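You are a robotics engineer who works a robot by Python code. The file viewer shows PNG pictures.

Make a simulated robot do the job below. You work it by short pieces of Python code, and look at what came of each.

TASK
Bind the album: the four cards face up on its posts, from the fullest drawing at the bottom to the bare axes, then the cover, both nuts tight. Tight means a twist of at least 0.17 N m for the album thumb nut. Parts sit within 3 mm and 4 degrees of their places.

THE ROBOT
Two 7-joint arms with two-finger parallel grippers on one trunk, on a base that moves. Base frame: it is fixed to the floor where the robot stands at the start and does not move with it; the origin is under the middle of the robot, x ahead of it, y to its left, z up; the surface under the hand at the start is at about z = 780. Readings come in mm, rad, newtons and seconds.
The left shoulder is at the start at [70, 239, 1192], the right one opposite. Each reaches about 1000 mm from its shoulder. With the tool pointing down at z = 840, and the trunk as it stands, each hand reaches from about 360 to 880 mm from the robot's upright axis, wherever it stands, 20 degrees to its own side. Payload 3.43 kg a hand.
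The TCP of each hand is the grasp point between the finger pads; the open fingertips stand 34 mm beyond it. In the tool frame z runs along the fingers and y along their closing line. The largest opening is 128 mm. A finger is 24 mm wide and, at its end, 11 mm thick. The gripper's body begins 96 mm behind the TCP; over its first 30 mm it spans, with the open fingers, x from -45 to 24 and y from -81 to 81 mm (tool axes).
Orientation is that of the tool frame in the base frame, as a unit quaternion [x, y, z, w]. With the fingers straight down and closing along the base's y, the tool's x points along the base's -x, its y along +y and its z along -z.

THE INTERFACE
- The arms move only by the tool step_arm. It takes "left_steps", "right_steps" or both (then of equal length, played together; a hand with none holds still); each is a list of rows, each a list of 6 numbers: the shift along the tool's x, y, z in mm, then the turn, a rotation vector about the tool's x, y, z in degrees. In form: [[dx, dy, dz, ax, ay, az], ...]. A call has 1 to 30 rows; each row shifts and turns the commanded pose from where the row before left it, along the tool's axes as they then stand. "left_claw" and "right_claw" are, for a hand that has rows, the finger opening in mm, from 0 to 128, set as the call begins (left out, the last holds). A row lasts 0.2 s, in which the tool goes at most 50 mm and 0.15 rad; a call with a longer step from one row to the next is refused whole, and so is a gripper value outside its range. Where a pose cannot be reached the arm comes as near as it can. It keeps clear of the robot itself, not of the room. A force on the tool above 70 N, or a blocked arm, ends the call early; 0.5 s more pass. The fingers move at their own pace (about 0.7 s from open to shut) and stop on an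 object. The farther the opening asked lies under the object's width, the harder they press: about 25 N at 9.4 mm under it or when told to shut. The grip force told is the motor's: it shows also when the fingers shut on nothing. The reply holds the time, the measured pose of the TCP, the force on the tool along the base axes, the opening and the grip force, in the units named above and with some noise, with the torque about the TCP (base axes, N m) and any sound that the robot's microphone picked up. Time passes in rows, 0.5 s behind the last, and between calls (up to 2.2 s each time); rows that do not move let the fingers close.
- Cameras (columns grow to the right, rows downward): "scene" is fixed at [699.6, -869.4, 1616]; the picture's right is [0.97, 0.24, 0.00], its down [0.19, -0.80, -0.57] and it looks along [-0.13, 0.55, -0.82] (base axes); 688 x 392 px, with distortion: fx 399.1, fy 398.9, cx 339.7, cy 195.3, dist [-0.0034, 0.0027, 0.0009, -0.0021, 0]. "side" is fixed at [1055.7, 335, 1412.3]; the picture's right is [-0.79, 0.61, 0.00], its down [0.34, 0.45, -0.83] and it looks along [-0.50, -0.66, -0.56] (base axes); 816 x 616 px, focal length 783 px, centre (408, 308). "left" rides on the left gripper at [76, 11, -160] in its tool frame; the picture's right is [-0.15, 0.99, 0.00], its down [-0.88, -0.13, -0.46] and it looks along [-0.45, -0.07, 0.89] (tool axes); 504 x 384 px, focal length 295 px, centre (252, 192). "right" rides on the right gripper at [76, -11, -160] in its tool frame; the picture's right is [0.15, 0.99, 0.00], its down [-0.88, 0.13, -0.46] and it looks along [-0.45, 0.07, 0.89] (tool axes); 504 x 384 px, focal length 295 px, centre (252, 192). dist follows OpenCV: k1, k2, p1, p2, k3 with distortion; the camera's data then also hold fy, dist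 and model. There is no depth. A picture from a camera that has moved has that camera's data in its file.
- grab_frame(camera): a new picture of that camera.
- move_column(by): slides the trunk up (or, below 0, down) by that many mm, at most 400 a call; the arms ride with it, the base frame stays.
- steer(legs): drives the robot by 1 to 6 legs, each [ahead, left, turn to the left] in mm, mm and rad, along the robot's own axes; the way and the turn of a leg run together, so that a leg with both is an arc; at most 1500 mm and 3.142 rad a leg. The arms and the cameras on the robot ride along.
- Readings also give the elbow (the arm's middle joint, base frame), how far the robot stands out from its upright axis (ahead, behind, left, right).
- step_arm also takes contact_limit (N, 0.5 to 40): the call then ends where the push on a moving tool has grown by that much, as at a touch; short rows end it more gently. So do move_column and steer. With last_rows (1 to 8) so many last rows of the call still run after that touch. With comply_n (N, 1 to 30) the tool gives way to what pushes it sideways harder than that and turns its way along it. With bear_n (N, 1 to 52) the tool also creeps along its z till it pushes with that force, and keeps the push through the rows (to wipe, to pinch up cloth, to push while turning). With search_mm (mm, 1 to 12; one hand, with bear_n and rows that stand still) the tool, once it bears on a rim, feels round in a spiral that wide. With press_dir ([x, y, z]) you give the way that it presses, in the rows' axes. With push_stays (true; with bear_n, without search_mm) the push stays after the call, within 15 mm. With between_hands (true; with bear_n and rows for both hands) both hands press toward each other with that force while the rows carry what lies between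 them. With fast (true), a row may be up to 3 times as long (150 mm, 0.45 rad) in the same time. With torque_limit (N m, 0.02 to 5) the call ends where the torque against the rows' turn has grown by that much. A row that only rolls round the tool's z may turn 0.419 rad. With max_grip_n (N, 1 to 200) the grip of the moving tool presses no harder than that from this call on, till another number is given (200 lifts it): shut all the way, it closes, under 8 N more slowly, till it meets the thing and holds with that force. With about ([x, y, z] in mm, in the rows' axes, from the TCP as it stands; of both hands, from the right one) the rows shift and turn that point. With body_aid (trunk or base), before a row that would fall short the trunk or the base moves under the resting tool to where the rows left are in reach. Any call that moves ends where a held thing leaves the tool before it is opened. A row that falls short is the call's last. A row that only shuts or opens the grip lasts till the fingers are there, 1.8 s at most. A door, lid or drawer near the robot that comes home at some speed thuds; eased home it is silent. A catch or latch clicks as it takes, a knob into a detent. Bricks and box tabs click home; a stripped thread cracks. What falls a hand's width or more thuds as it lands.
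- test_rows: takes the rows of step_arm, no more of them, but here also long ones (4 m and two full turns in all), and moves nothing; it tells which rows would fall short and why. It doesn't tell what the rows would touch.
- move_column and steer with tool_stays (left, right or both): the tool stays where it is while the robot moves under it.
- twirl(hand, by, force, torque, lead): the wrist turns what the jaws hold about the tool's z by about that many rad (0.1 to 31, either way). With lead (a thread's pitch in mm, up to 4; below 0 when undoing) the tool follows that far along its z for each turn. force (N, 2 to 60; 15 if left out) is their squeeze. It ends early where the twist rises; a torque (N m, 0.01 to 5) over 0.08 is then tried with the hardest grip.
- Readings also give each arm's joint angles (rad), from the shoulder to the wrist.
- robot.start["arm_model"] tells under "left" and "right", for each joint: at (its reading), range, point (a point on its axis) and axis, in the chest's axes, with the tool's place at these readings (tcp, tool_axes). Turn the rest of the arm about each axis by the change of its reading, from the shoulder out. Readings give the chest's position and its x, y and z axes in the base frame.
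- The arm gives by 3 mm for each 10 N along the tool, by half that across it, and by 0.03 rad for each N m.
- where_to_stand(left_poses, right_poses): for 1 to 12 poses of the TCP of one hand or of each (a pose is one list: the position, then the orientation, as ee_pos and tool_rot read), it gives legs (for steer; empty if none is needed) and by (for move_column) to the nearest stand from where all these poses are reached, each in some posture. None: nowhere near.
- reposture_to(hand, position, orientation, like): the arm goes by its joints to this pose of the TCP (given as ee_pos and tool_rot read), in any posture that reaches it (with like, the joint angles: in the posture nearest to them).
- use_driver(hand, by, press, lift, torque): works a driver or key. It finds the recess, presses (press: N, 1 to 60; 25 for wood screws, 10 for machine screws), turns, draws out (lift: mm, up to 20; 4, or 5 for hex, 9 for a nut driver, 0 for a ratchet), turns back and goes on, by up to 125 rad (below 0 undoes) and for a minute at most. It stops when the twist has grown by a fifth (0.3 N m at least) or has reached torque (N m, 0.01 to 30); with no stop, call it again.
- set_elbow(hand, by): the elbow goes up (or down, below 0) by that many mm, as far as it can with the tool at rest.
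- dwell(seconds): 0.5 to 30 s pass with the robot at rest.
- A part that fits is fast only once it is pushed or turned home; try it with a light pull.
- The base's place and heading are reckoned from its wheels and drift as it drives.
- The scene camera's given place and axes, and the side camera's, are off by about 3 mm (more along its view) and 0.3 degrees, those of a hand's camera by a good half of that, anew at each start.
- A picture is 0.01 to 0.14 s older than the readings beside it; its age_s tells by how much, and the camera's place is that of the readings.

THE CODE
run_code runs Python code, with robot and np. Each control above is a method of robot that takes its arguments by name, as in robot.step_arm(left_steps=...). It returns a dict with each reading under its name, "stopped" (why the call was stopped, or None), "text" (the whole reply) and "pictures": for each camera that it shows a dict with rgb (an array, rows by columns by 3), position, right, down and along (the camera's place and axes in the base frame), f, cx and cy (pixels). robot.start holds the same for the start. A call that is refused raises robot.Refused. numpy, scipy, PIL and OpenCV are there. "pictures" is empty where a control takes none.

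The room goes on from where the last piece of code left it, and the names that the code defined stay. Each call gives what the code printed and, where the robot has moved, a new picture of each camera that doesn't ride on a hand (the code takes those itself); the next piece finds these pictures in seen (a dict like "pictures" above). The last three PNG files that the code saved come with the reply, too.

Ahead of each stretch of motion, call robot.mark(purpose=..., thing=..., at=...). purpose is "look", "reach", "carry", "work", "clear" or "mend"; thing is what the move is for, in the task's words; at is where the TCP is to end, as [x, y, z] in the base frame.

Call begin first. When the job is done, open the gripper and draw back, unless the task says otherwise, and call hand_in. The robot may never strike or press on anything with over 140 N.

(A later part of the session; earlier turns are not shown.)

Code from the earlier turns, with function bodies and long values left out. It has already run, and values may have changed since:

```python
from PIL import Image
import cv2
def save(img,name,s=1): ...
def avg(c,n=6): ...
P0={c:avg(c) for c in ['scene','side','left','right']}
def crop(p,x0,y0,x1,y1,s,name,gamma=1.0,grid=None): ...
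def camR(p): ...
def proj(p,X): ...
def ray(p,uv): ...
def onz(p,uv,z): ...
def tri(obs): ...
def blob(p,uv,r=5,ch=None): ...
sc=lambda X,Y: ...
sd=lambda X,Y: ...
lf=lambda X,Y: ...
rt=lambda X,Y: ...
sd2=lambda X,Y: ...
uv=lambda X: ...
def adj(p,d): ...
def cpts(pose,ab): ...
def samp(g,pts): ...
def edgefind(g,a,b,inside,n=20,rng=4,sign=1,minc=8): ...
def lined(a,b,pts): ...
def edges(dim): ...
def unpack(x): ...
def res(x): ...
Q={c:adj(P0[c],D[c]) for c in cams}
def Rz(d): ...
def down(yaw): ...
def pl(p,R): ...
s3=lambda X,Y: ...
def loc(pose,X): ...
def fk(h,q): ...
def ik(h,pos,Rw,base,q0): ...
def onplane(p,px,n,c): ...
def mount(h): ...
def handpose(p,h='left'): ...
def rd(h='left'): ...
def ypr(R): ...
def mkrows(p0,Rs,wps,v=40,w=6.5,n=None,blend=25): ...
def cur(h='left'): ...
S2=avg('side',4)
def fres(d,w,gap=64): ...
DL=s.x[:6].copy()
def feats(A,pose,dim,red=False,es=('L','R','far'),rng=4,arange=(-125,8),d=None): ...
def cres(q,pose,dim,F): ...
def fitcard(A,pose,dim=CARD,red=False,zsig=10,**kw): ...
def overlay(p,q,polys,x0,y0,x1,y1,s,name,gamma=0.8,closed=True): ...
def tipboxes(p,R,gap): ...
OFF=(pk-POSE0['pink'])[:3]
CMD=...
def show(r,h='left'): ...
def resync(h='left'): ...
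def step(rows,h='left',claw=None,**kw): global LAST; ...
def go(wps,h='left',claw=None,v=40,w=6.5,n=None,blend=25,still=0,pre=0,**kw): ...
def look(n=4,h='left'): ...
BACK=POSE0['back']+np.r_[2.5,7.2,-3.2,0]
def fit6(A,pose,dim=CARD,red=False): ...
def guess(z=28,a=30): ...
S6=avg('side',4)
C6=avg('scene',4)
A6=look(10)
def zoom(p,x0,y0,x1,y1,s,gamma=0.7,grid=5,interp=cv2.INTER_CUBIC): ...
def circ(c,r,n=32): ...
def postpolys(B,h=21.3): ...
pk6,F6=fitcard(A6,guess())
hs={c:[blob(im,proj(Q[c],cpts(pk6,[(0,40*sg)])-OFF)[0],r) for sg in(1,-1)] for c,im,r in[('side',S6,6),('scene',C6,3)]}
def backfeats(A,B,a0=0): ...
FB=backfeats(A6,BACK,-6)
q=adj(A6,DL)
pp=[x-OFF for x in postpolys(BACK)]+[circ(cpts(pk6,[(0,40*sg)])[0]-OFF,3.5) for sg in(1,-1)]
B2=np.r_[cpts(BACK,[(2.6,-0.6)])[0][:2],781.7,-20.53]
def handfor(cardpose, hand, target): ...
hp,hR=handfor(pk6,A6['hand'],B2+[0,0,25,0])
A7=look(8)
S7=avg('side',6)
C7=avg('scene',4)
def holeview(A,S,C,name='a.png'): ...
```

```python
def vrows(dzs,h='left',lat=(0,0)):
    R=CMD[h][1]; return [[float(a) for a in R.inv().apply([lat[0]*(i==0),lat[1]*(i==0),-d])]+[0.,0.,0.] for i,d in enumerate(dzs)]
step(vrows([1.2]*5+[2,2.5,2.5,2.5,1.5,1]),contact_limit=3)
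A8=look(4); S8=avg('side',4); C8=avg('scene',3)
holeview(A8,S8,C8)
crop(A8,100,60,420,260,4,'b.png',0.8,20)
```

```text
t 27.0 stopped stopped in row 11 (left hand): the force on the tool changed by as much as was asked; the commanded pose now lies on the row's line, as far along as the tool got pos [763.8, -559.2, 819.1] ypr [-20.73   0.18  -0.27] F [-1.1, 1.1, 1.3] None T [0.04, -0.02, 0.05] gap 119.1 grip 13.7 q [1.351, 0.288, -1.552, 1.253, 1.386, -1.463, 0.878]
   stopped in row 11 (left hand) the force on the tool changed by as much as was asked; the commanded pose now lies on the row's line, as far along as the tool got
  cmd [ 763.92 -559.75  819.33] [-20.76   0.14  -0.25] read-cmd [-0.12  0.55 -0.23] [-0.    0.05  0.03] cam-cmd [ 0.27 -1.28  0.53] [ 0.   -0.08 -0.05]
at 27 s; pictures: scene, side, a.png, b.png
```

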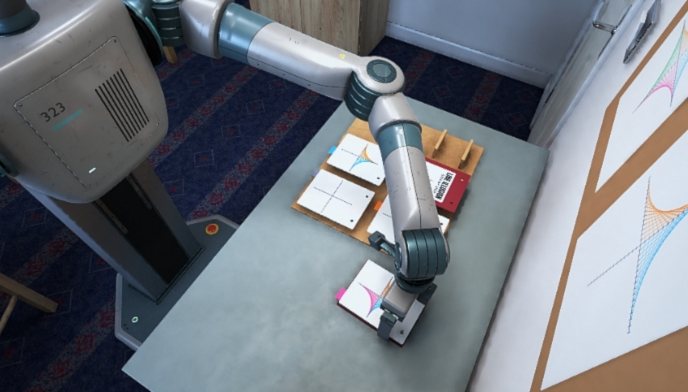

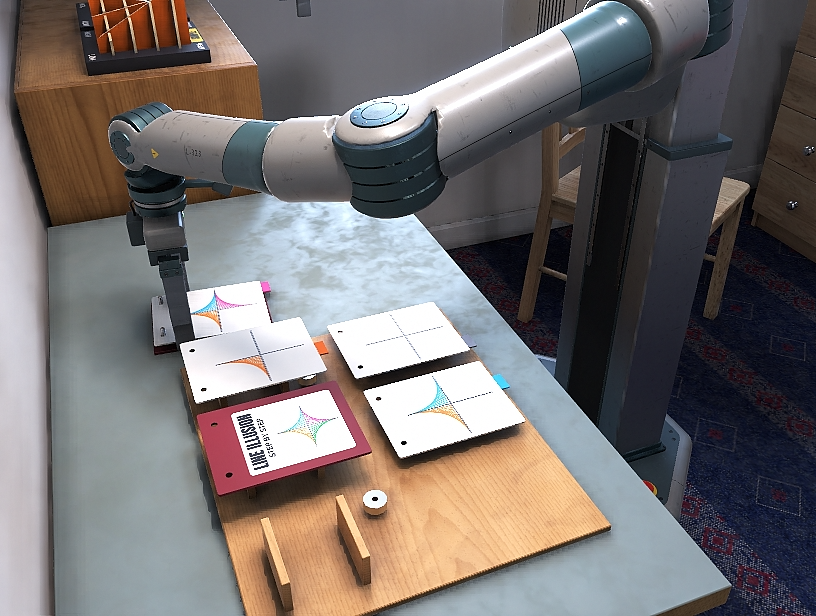

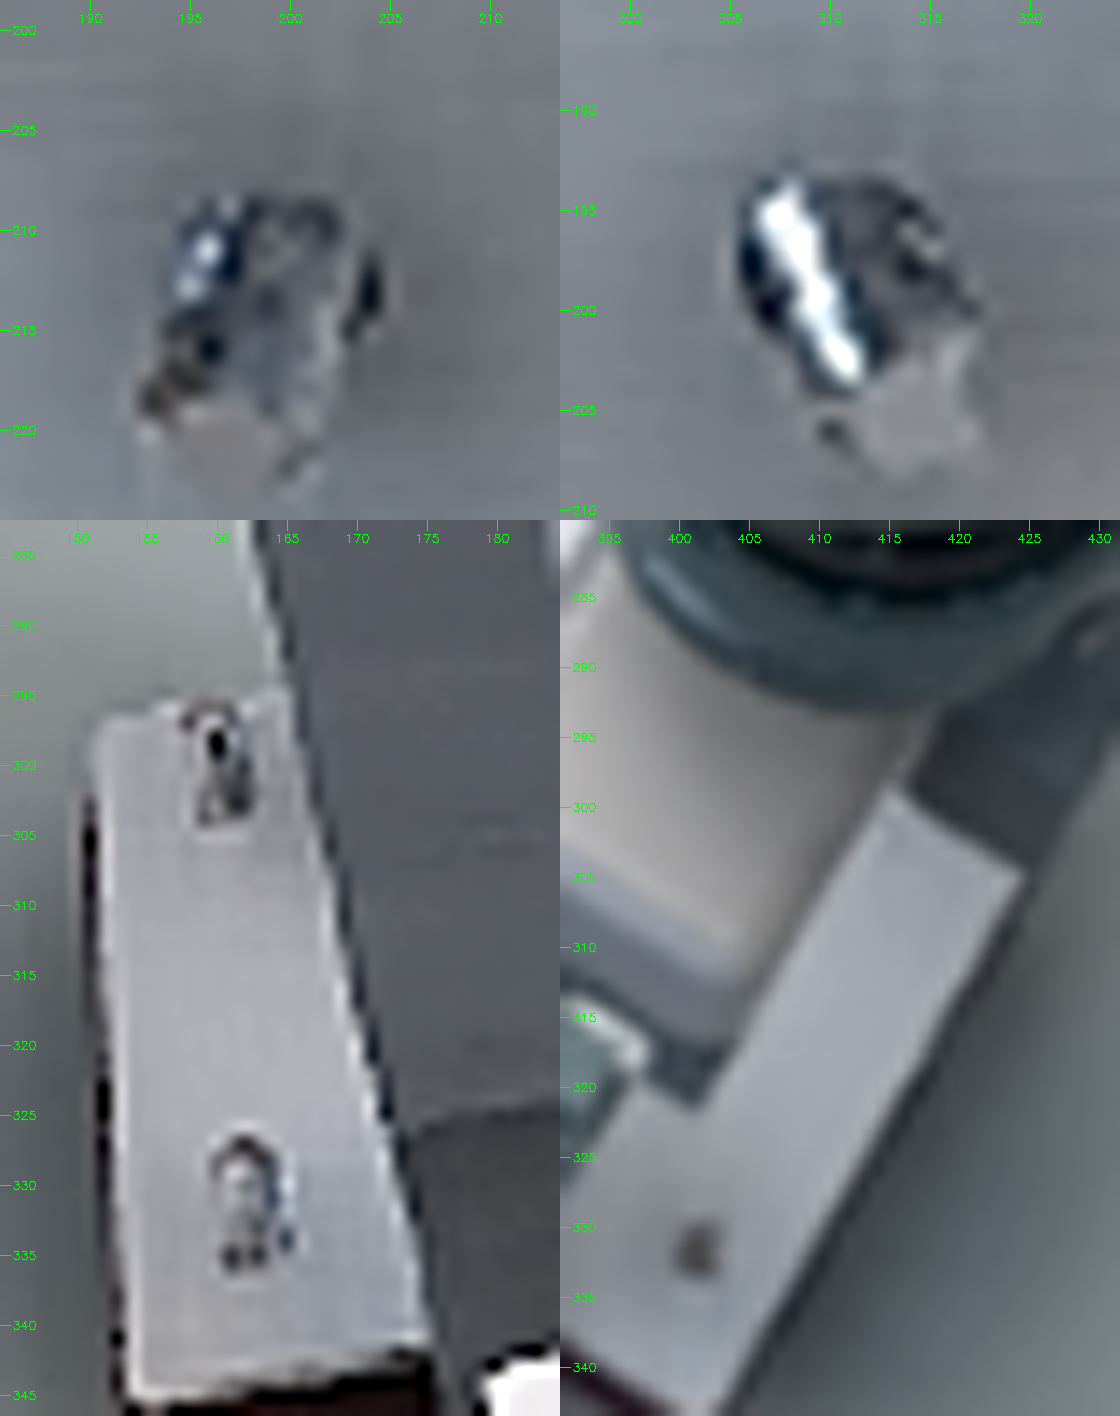

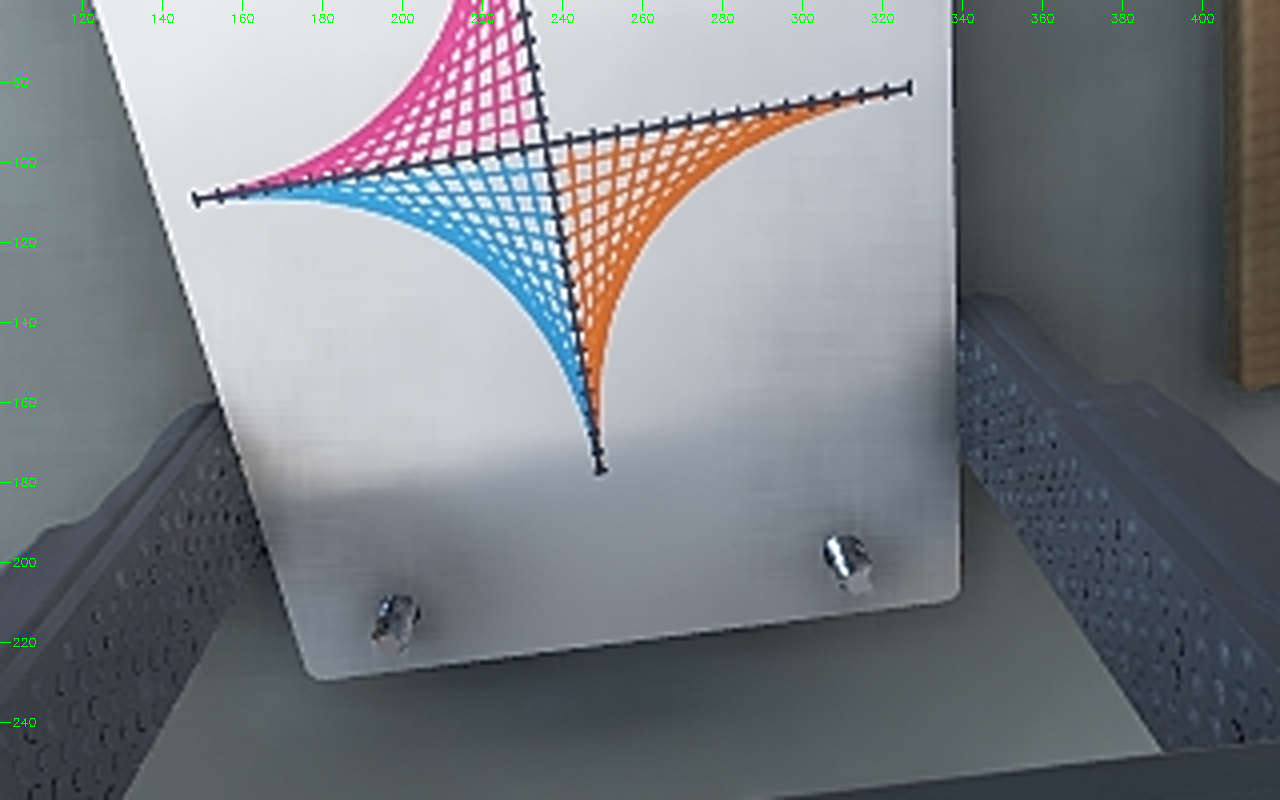

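```python
p,R=CMD['left']
robot.mark(purpose='clear',thing='card with the fullest drawing',at=(p+[0,0,60]).tolist())
step([[0.]*6],claw=128)
BLU=np.array([669.9,-201.5,804.3,-15.3])
hov=cpts(BLU,[(-30,0,34+18)])[0]
robot.mark(purpose='reach',thing='card with two curves',at=cpts(BLU,[(-30,0,29)])[0].tolist())
w1=p+[0,0,66]; w2=hov.copy(); w2[2]=885
go([(w1,R),(w2,down(-15.3)),(hov,down(-15.3))],v=40,blend=30,still=1)
A9=look(4); S9=avg('side',6); C9=avg('scene',6)
pb,F=fitcard(A9,BLU); print(pb,loc(pb,CMD['left'][0]))
crop(A9,0,0,504,300,2,'a.png',0.8,20)
Image.fromarray(np.hstack([zoom(S9,145,275,285,360,6,grid=10),zoom(C9,325,260,440,345,6,grid=10)])).save('b.png')
```

```text
t 27.5 stopped None pos [762.6, -559.6, 819.6] ypr [-20.73   0.2   -0.15] F [-0.3, 0.1, 1.0] [-0.28, 0.06, 0.27] T [0.01, -0.01, 0.01] gap 127.8 grip 0.0 q [1.351, 0.29, -1.552, 1.257, 1.386, -1.463, 0.881]
  cmd [ 763.92 -559.75  819.33] [-20.76   0.14  -0.25] read-cmd [-1.32  0.15  0.27] [0.11 0.03 0.03] cam-cmd [-0.31 -0.58  0.45] [ 0.07 -0.04 -0.03]
t 31.9 stopped None pos [639.1, -193.3, 854.8] ypr [-15.4   -0.11   0.02] F [-0.5, -0.8, -0.3] None T [0.03, -0.02, -0.02] gap 127.8 grip 0.1 q [1.309, 1.215, -1.536, 2.098, 1.382, -1.433, 0.894]
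  cmd [ 640.96 -193.58  856.3 ] [-15.3   0.    0. ] read-cmd [-1.86  0.28 -1.5 ] [-0.02 -0.11 -0.1 ] cam-cmd [-1.06 -0.04 -1.32] [-0.02 -0.06 -0.01]
    L 23 60.0 0.1;    R 25 -60.0 0.03;    far 25 12.59 0.07;[array([-0.08, 39.93]), array([ -0.07, -39.88])]
[ 670.6  -202.64  804.07  -15.1 ] [-30.97   1.02  52.23]
at 32 s; pictures: scene, side, a.png, b.png
```

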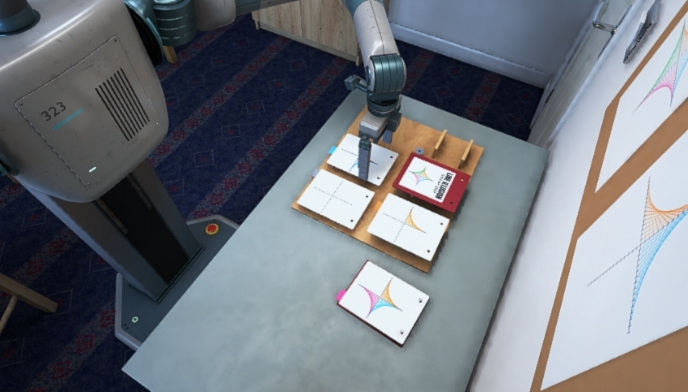

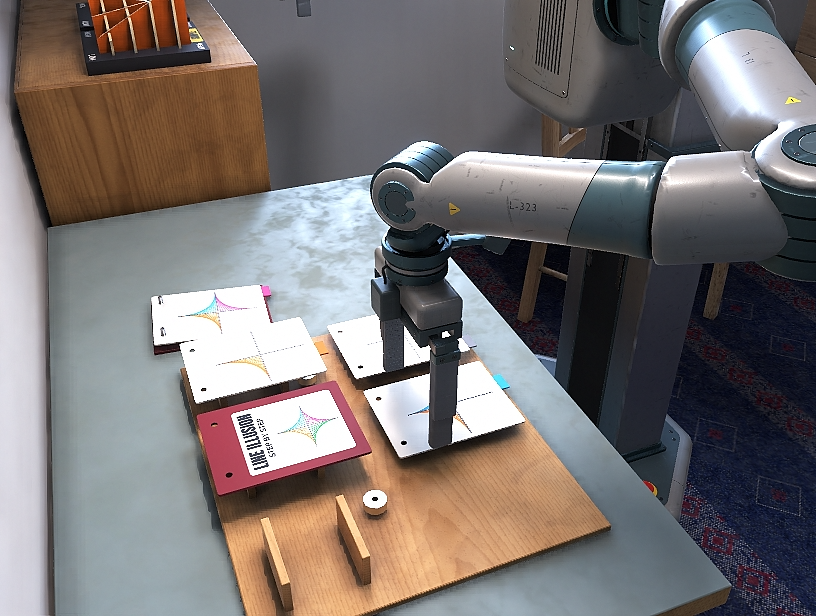

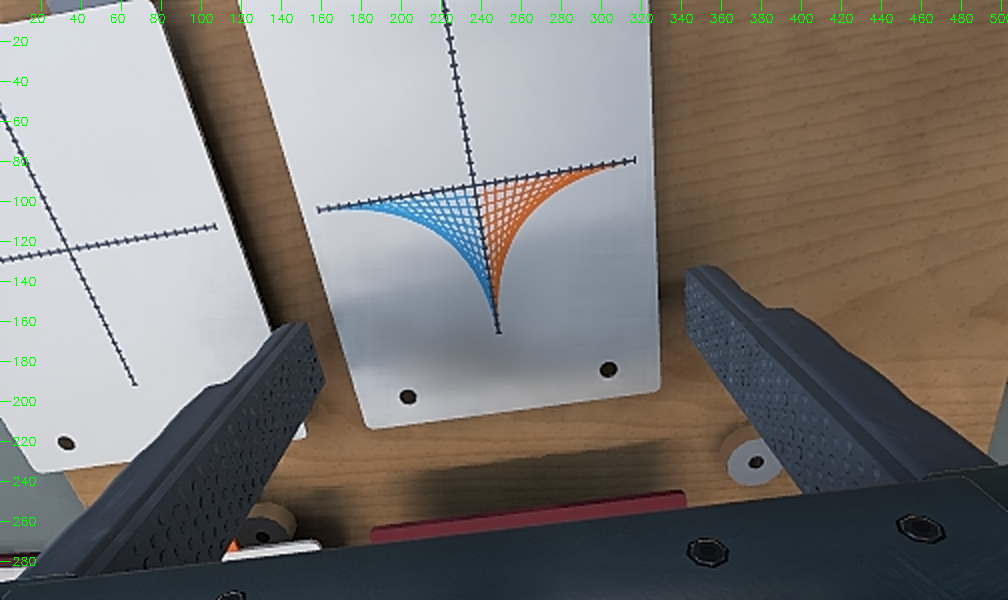

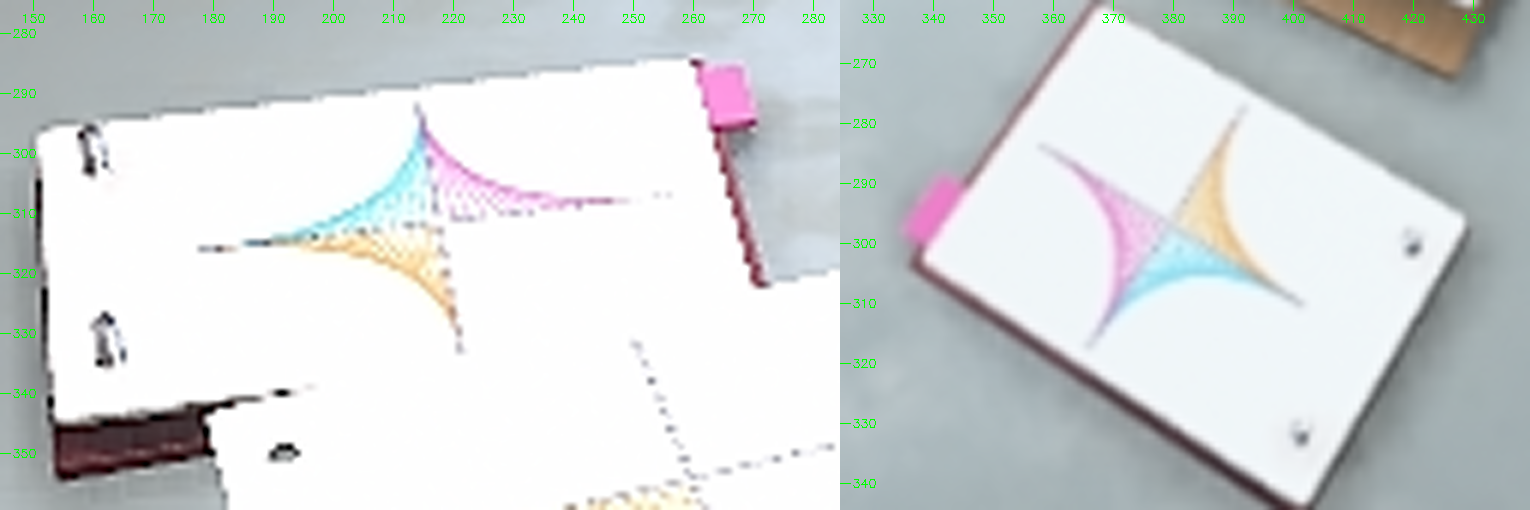

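```python
a=np.hstack([zoom(P0['side'],145,288,190,360,10,1.0),zoom(S6,145,288,190,360,10,0.6),zoom(S9,145,288,190,360,10,1.0)])
Image.fromarray(a).save('a.png')
a=np.hstack([zoom(P0['scene'],385,288,435,352,12,1.0),zoom(C9,385,288,435,352,12,1.0)])
Image.fromarray(a).save('b.png')
q=adj(A6,DL)
pp=[circ(cpts(B2,[(0,40*sg,z)])[0],r) for z,r in [(0,3),(7,3),(21,2.25)] for sg in(1,-1)]
Image.fromarray(np.hstack([overlay(A6,q,pp,202,226,230,256,24,None,0.5),overlay(A6,q,pp,293,215,321,245,24,None,0.5)])).save('c.png')
print(A6['rgb'][229:240,211:224,0].round().astype(int))
print(A6['rgb'][229:240,211:224,1].round().astype(int))
print(A6['rgb'][219:230,299:312,1].round().astype(int))
```

```text
[[ 62  61  61  58  58  57  56  57  57  57  58  60  61]
 [ 62  62  61  60  58  57  58  58  58  58  58  61  62]
 [ 61  61  60  59  58  61  56  56  60  59  58  60  61]
 [ 62  61  59  57  53  37  32  29  37  56  58  58  60]
 [ 62  61  59  59  44  34  36  33  31  27  61  58  60]
 [ 62  61  59  54  42  32  36  33  34  31  56  58  60]
 [ 63  61  59  50  36  31  30  30  33  32  54  57  59]
 [ 63  61  50  28  20  11  26  18  24  29  56  57  58]
 [ 63  58  34 105 137  38 103  69  38  24  56  57  59]
 [ 62  52  41 255 181  36 109  66  57  50  53  58  60]
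 [ 62  49  34 255  40  20  68  43  58  52  50  58  60]]
[[ 23  23  23  22  22  22  21  22  22  21  22  23  23]
 [ 24  24  23  23  22  22  23  23  23  22  22  24  23]
 [ 23  24  23  23  24  28  23  24  26  24  22  23  23]
 [ 23  23  23  23  22   7   2   0   6  23  24  22  22]
 [ 23  24  23  27  15   6   8   5   2   0  27  22  22]
 [ 23  23  24  24  15   6   8   5   5   0  22  22  23]
 [ 23  23  26  23  14   8   6   4   4   1  21  22  22]
 [ 23  24  21  11   9   0  11   0   0   0  22  21  21]
 [ 23  23  11 100 141  40 100  62  23   0  24  21  22]
 [ 24  20  24 255 192  44 112  67  51  31  22  22  22]
 [ 24  19  20 255  48  26  73  46  55  37  21  22  22]]
[[ 23  22  22  21  22  21  22  23  20  22  22  22  22]
 [ 23  23  21  20  22  23  25  26  22  22  22  21  23]
 [ 22  21  20  21  15  11   4   5  22  23  21  20  22]
 [ 23  22  22  17   0   3   5   2   0  16  24  22  23]
 [ 22  21  25   1   3   6   7   7   3  13  25  22  22]
 [ 21  20  25   0   6   6   7   3   1   0  23  19  22]
 [ 21  19  24   6   5   2   0   7  64   5 110  16  20]
 [ 21  21  23   9   0  36  46  70 117 126 107  12  22]
 [ 21  22  22  12  44 233  46  45  87 122 109  12  21]
 [ 21  21  20  14  52 254  90  46 101  88  98  38  19]
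 [ 21  21  20  16  46  91 130  25  66  72  84  60  18]]
at 32 s; pictures: a.png, b.png, c.png
```

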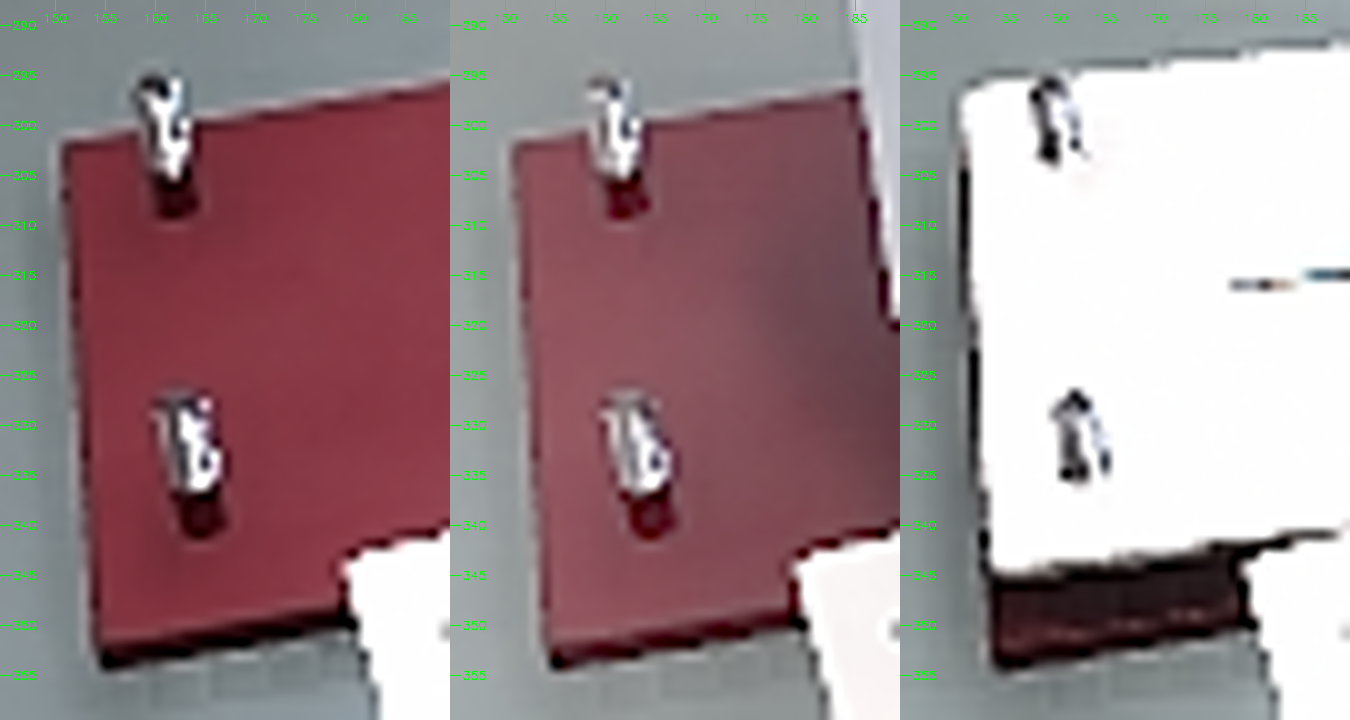

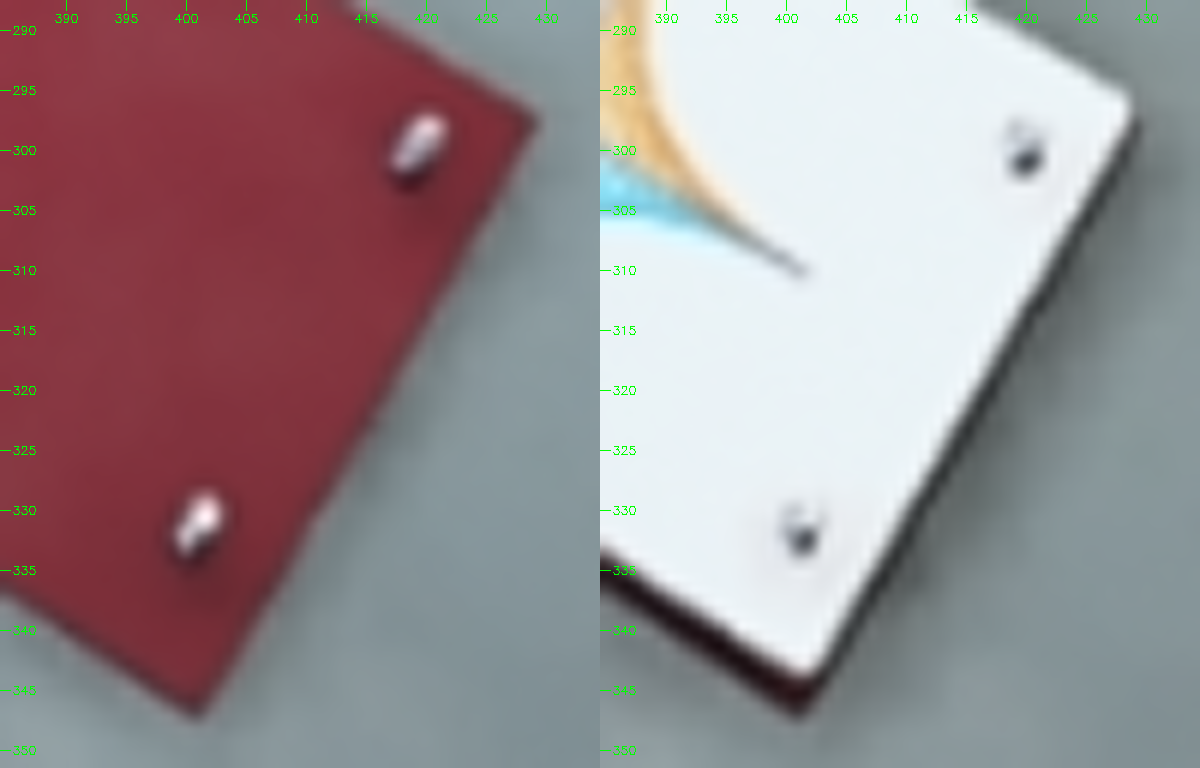

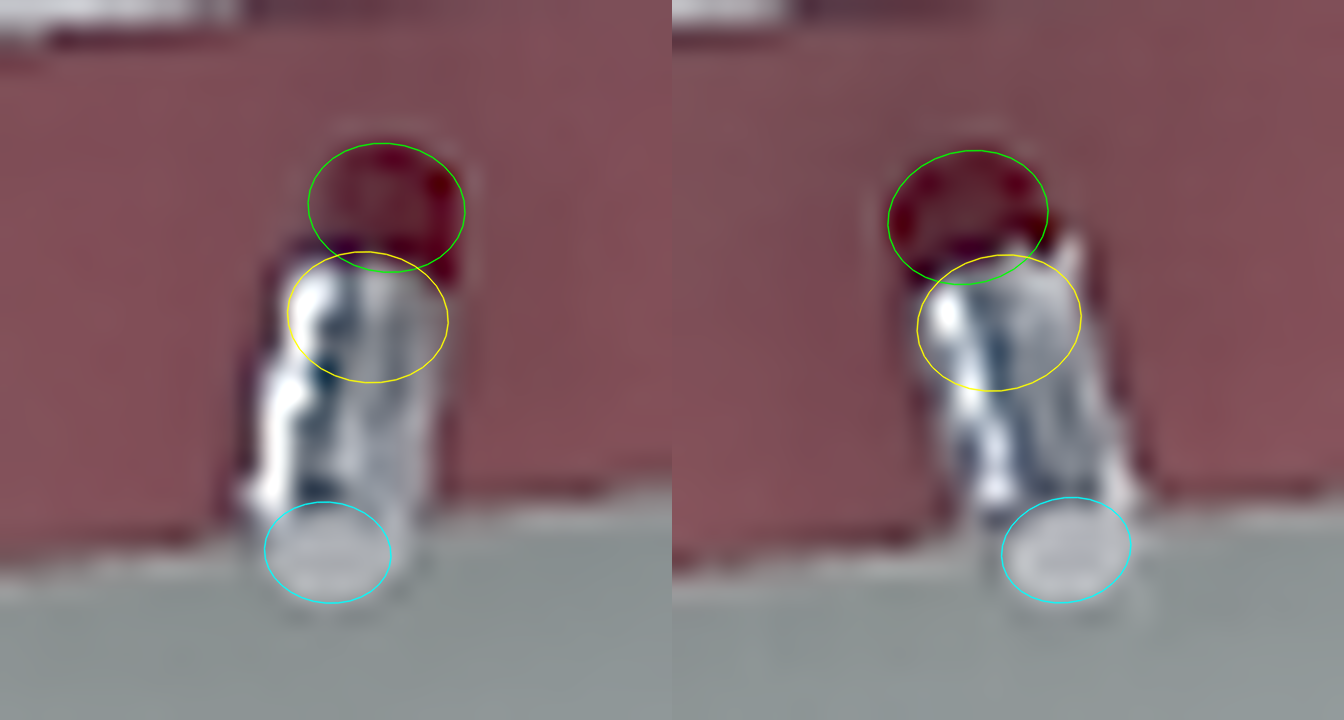

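```python
q=adj(A8,DL); p,R=A8['hand']; p6,R6=A6['hand']
c8=np.r_[p+R.apply(R6.inv().apply(pk6[:3]-p6)),ypr(R)[0]+0.13]
for hh in (11,12,13):
    print(hh,[loc(c8,onz(q,px,c8[2]+hh)) for px in [(314.3,205.6),(196.9,221.5)]])
pp=[circ(cpts(c8,[(0,40*sg,z)])[0],r) for z,r in [(0,3.5),(12,2.25)] for sg in(1,-1)]
Image.fromarray(np.vstack([np.hstack([zoom(A8,184,202,212,230,20,1.0),zoom(A8,298,187,326,215,20,1.0)]),np.hstack([overlay(A8,q,pp,184,202,212,230,20,None,1.0),overlay(A8,q,pp,298,187,326,215,20,None,1.0)])])).save('a.png')
# thickness of card and cover from the side view and the hand view
Image.fromarray(np.hstack([zoom(S2,375,460,425,500,14,0.7),zoom(S2,335,435,385,475,14,0.7)])).save('b.png')
Image.fromarray(zoom(A9,100,235,230,290,11,0.7,10)).save('c.png')
```

```text
11 [array([ 0.05, 40.45, 11.  ]), array([  0.81, -40.25,  11.  ])]
12 [array([-0.55, 40.29, 12.  ]), array([  0.21, -39.94,  12.  ])]
13 [array([-1.15, 40.14, 13.  ]), array([ -0.4 , -39.62,  13.  ])]
at 32 s; pictures: a.png, b.png, c.png
```

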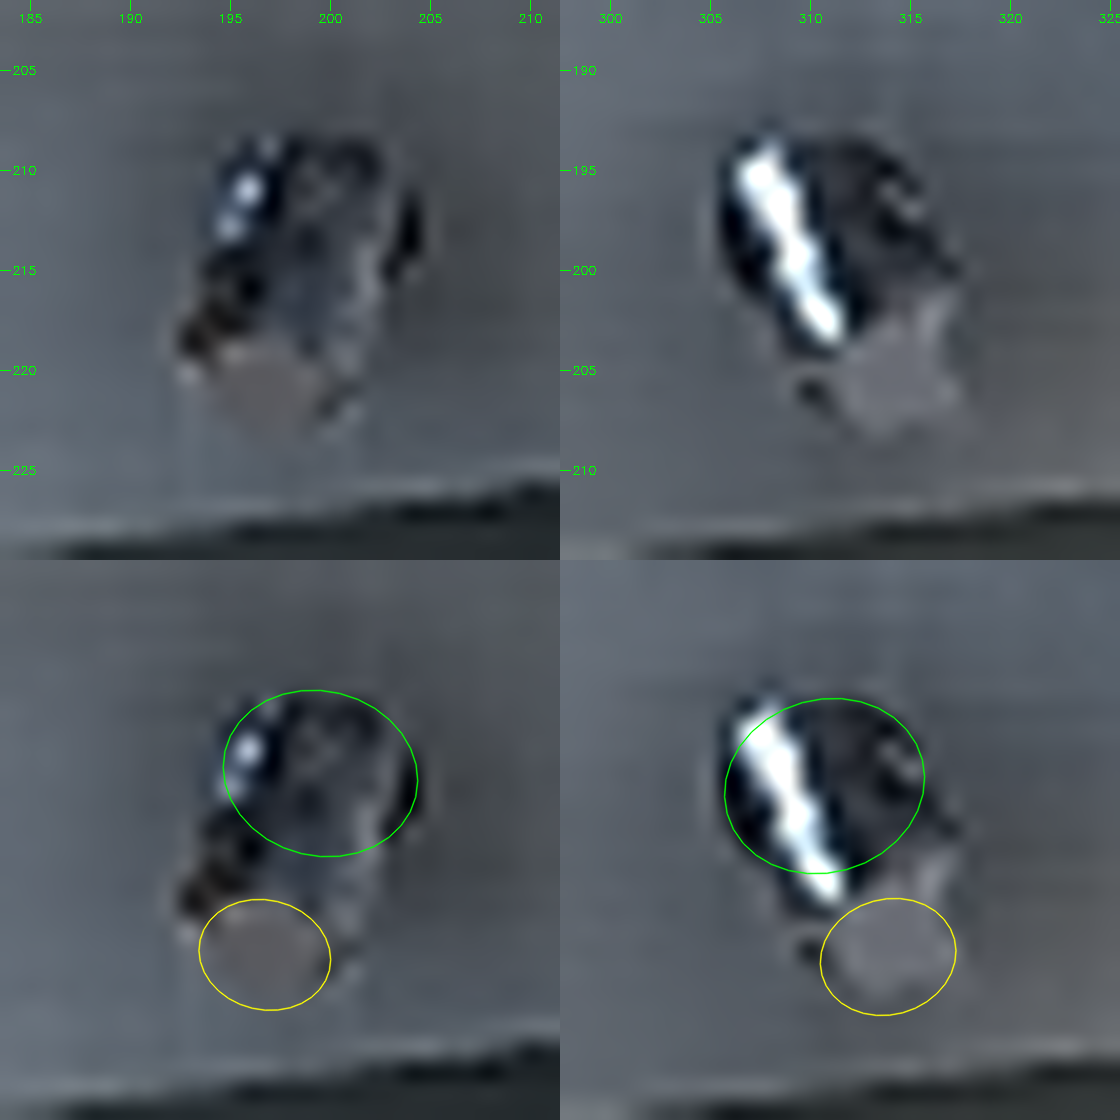

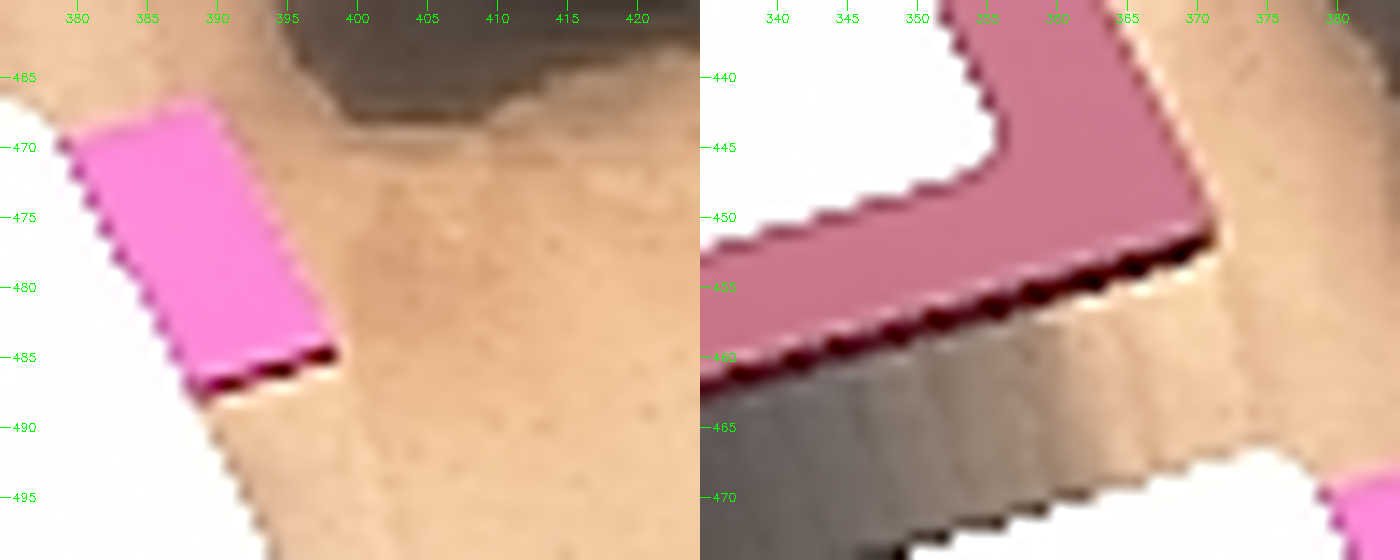

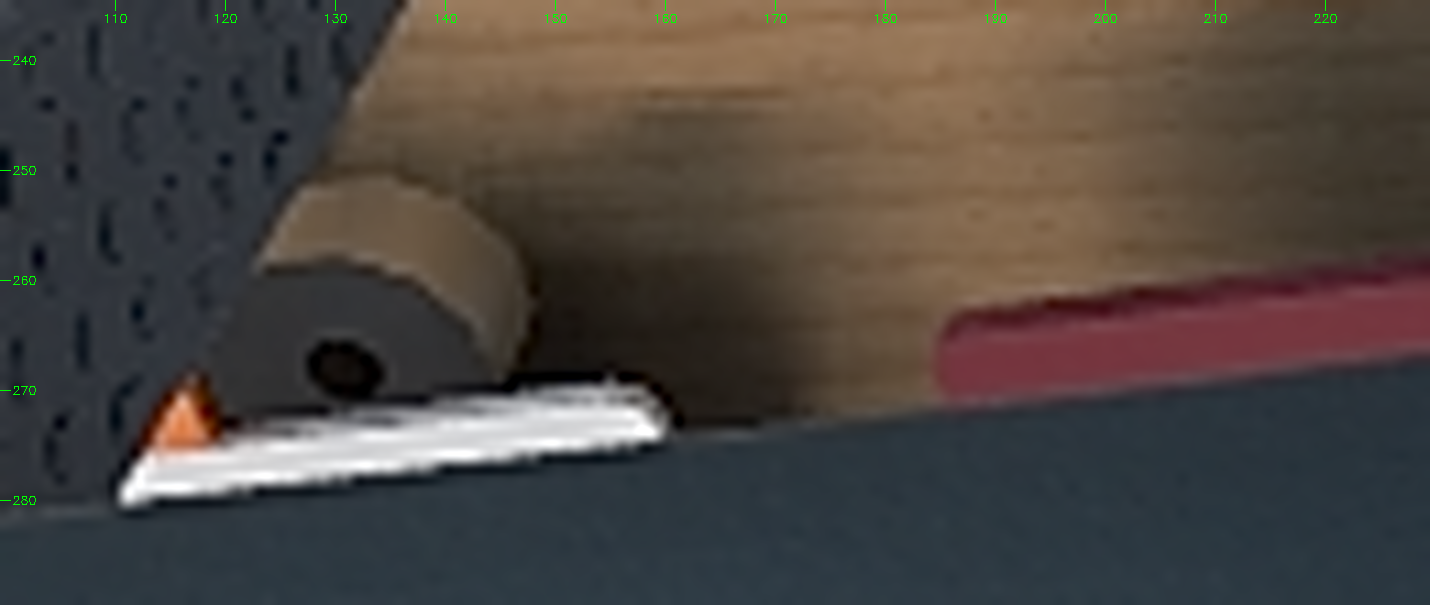

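```python
tgt=cpts(pb,[(-9,0,34-4.8)])[0]
robot.mark(purpose='reach',thing='card with two curves',at=tgt.tolist())
go([(tgt+[0,0,11],down(pb[3]-0.1)),(tgt,down(pb[3]-0.1))],v=10,blend=6)
A10=look(4)
pb2,F=fitcard(A10,pb,arange=(-105,8)); l=loc(pb2,CMD['left'][0]); print(pb2,l)
if abs(l[1])<2 and 28<l[2]<30.3:
    step([[0.]*6],claw=0,max_grip_n=18)
    A11=look(4); pb3,F=fitcard(A11,pb2,arange=(-105,8)); print(pb3,loc(pb3,CMD['left'][0]),F[1])
    crop(A11,100,60,420,260,4,'a.png',0.8,20)
```

```text
t 33.5 stopped None pos [661.1, -199.8, 833.3] ypr [-15.4   -0.11   0.02] F [0.1, 0.2, 0.1] None T [0.01, -0.01, 0.0] gap 127.8 grip 0.0 q [1.278, 1.164, -1.541, 2.014, 1.36, -1.403, 0.866]
  cmd [ 661.91 -200.29  833.27] [-15.2   0.    0. ] read-cmd [-0.81  0.49  0.03] [-0.02 -0.11 -0.2 ] cam-cmd [-1.46 -0.93  1.67] [-0.02 -0.11 -0.27]
    L 16 60.0 0.08;    R 20 -60.0 0.03;    far 25 12.58 0.05;[array([-0.07, 39.78]), array([ -0.05, -39.93])]
[ 670.32 -202.33  802.85  -15.04] [-8.65 -0.22 30.43]
at 33 s; pictures: scene, side
```

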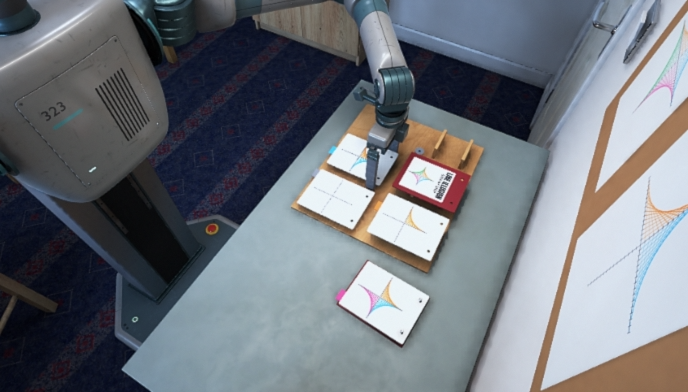

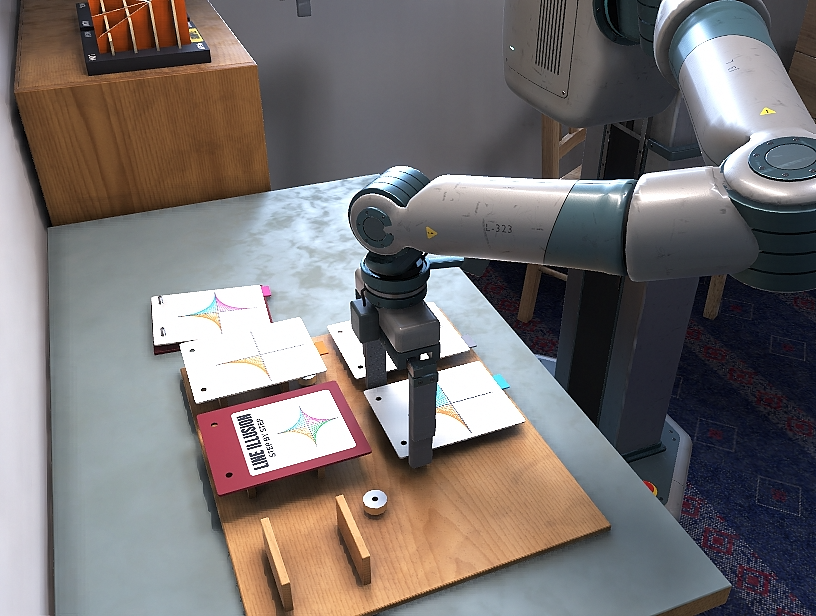

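```python
step(vrows([1.1]))
step([[0.]*6],claw=0,max_grip_n=18)
A11=look(4); pb3,F=fitcard(A11,pb2,arange=(-105,8)); print(pb3,loc(pb3,CMD['left'][0]),F[1])
crop(A11,100,60,420,260,4,'a.png',0.8,20)
```

```text
t 34.2 stopped None pos [662.3, -200.6, 832.4] ypr [-15.4   -0.11   0.02] F [-0.4, -0.4, -0.2] None T [0.01, -0.03, -0.02] gap 127.8 grip 0.2 q [1.276, 1.162, -1.541, 2.012, 1.356, -1.4, 0.866]
  cmd [ 661.91 -200.29  832.17] [-15.2   0.    0. ] read-cmd [ 0.39 -0.31  0.23] [-0.02 -0.11 -0.2 ] cam-cmd [-0.84 -0.17 -0.47] [ 0.02 -0.18 -0.22]
t 35.3 stopped None pos [662.1, -200.7, 832.7] ypr [-15.4    0.02   0.11] F [0.0, 0.0, 0.2] [0.22, -0.05, -0.02] T [-0.02, -0.04, -0.03] gap 119.1 grip 14.6 q [1.276, 1.162, -1.541, 2.012, 1.358, -1.403, 0.866]
  cmd [ 661.91 -200.29  832.17] [-15.2   0.    0. ] read-cmd [ 0.19 -0.41  0.53] [ 0.11 -0.02 -0.2 ] cam-cmd [-1.68 -0.93  0.41] [-0.    0.02 -0.23]
    L 16 60.03 0.08;    R 20 -60.0 0.04;    far 25 12.58 0.06;[array([-0.12, 39.84]), array([ -0.04, -39.94])]
[ 669.9  -202.63  803.28  -15.33] [-8.32  0.14 28.89] [(1, array([308.17, 169.58])), (-1, array([192.58, 185.12]))]
at 35 s; pictures: scene, side, a.png
```

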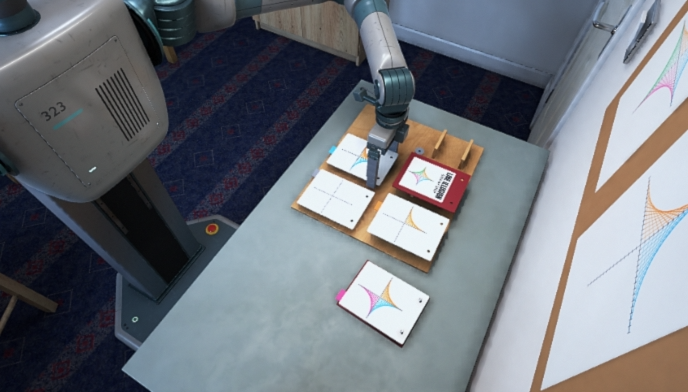

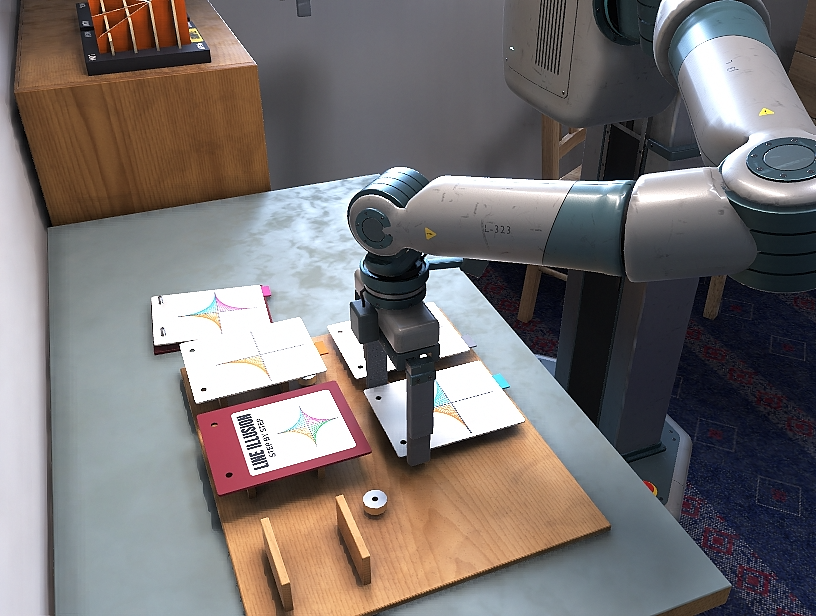

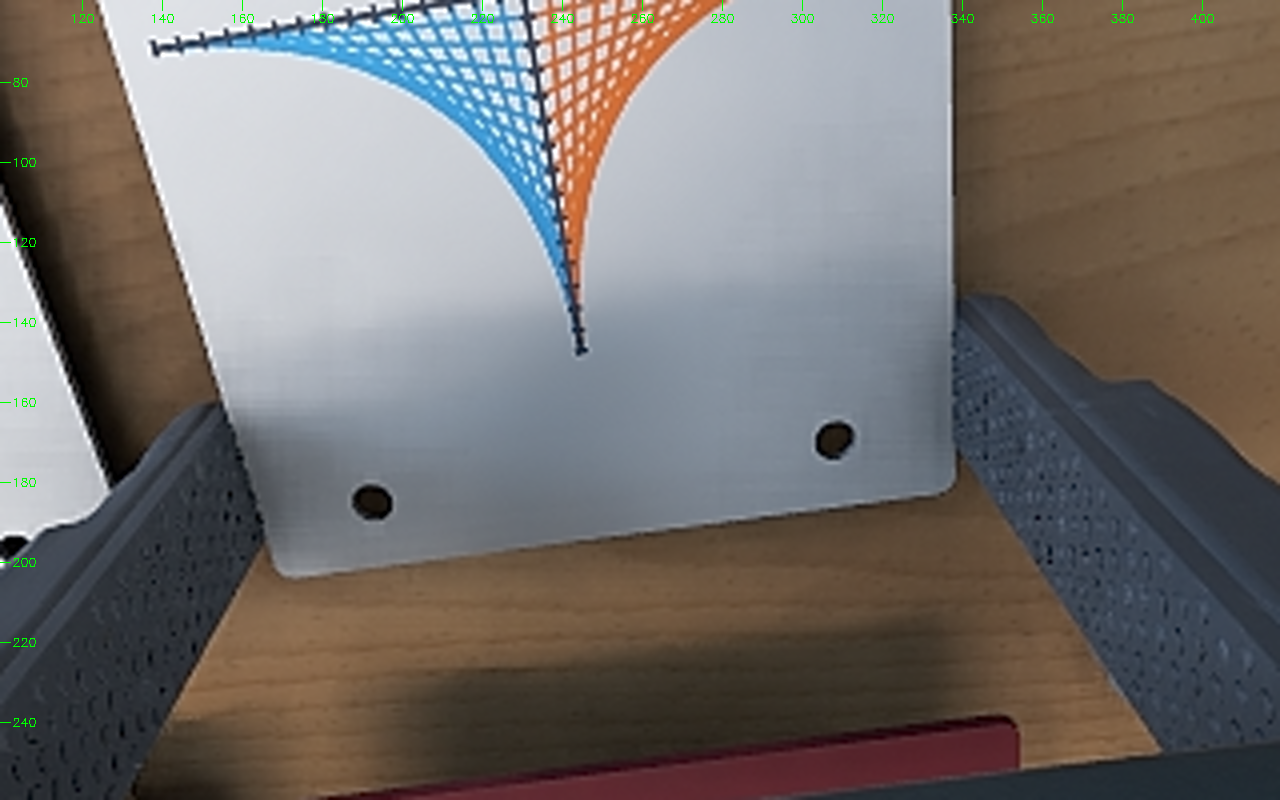

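```python
def at(B,a,b,z): return np.r_[cpts(B,[(a,b,z)])[0],B[3]]
via,vR=handfor(pb3,A11['hand'],at(B2,-35,0,33))
robot.mark(purpose='carry',thing='card with two curves',at=handfor(pb3,A11['hand'],at(B2,0,0,6))[0].tolist())
p,R=CMD['left']
w1=p.copy(); w1[2]=888
w2=via.copy(); w2[2]=885
go([(w1,R),(w2,vR),(via,vR)],v=38,blend=28,still=1)
A12=look(8); S12=avg('side',4); C12=avg('scene',4)
pb4,F=fitcard(A12,guess(29,8.3),arange=(-105,0)); print(pb4,loc(pb4,CMD['left'][0]),F[1])
crop(A12,140,150,370,260,6,'a.png',0.9,20)
q=adj(A12,DL)
pp=[circ(cpts(B2,[(0,40*sg,z)])[0],r) for z,r in [(9,3.5),(21,2.25)] for sg in(1,-1)]
def postview(A,B,zc,name,g=1.0):
    q=adj(A,DL); pp=[circ(cpts(B,[(0,40*sg,z)])[0],r) for z,r in [(zc,3.5),(21,2.25)] for sg in(1,-1)]
    c=np.round(proj(q,cpts(B,[(0,-40,(zc+21)/2),(0,40,(zc+21)/2)]))).astype(int)
    Image.fromarray(np.vstack([np.hstack([zoom(A,x-14,y-14,x+14,y+14,20,g) for x,y in c]),np.hstack([overlay(A,q,pp,x-14,y-14,x+14,y+14,20,None,g) for x,y in c])])).save(name)
    print('tips predicted L,R',proj(q,cpts(B,[(0,40,21),(0,-40,21)])).tolist())
postview(A12,B2,9,'b.png')
```

```text
t 39.7 stopped None pos [749.4, -553.9, 843.8] ypr [-20.28   0.07  -0.25] F [0.8, 0.7, -0.1] None T [-0.04, 0.01, -0.01] gap 119.1 grip 14.7 q [1.37, 0.323, -1.527, 1.354, 1.388, -1.503, 0.948]
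  cmd [ 751.22 -554.93  843.59] [-20.41   0.     0.  ] read-cmd [-1.82  1.03  0.21] [-0.21  0.15  0.13] cam-cmd [-2.32 -0.41 -0.58] [-0.24  0.03  0.08]
    L 16 60.05 0.08;    R 20 -60.0 0.04;    far 25 12.5 0.06;[array([-0.18, 39.84]), array([  0.05, -39.98])]
[ 759.03 -557.95  814.68  -20.48] [-8.38  0.1  28.92] [(1, array([308.23, 169.5 ])), (-1, array([192.66, 185.34]))]
tips predicted L,R [[308.27912951658294, 205.43813198068898], [205.6951135136796, 218.35581257415126]]
at 40 s; pictures: scene, side, a.png, b.png
```

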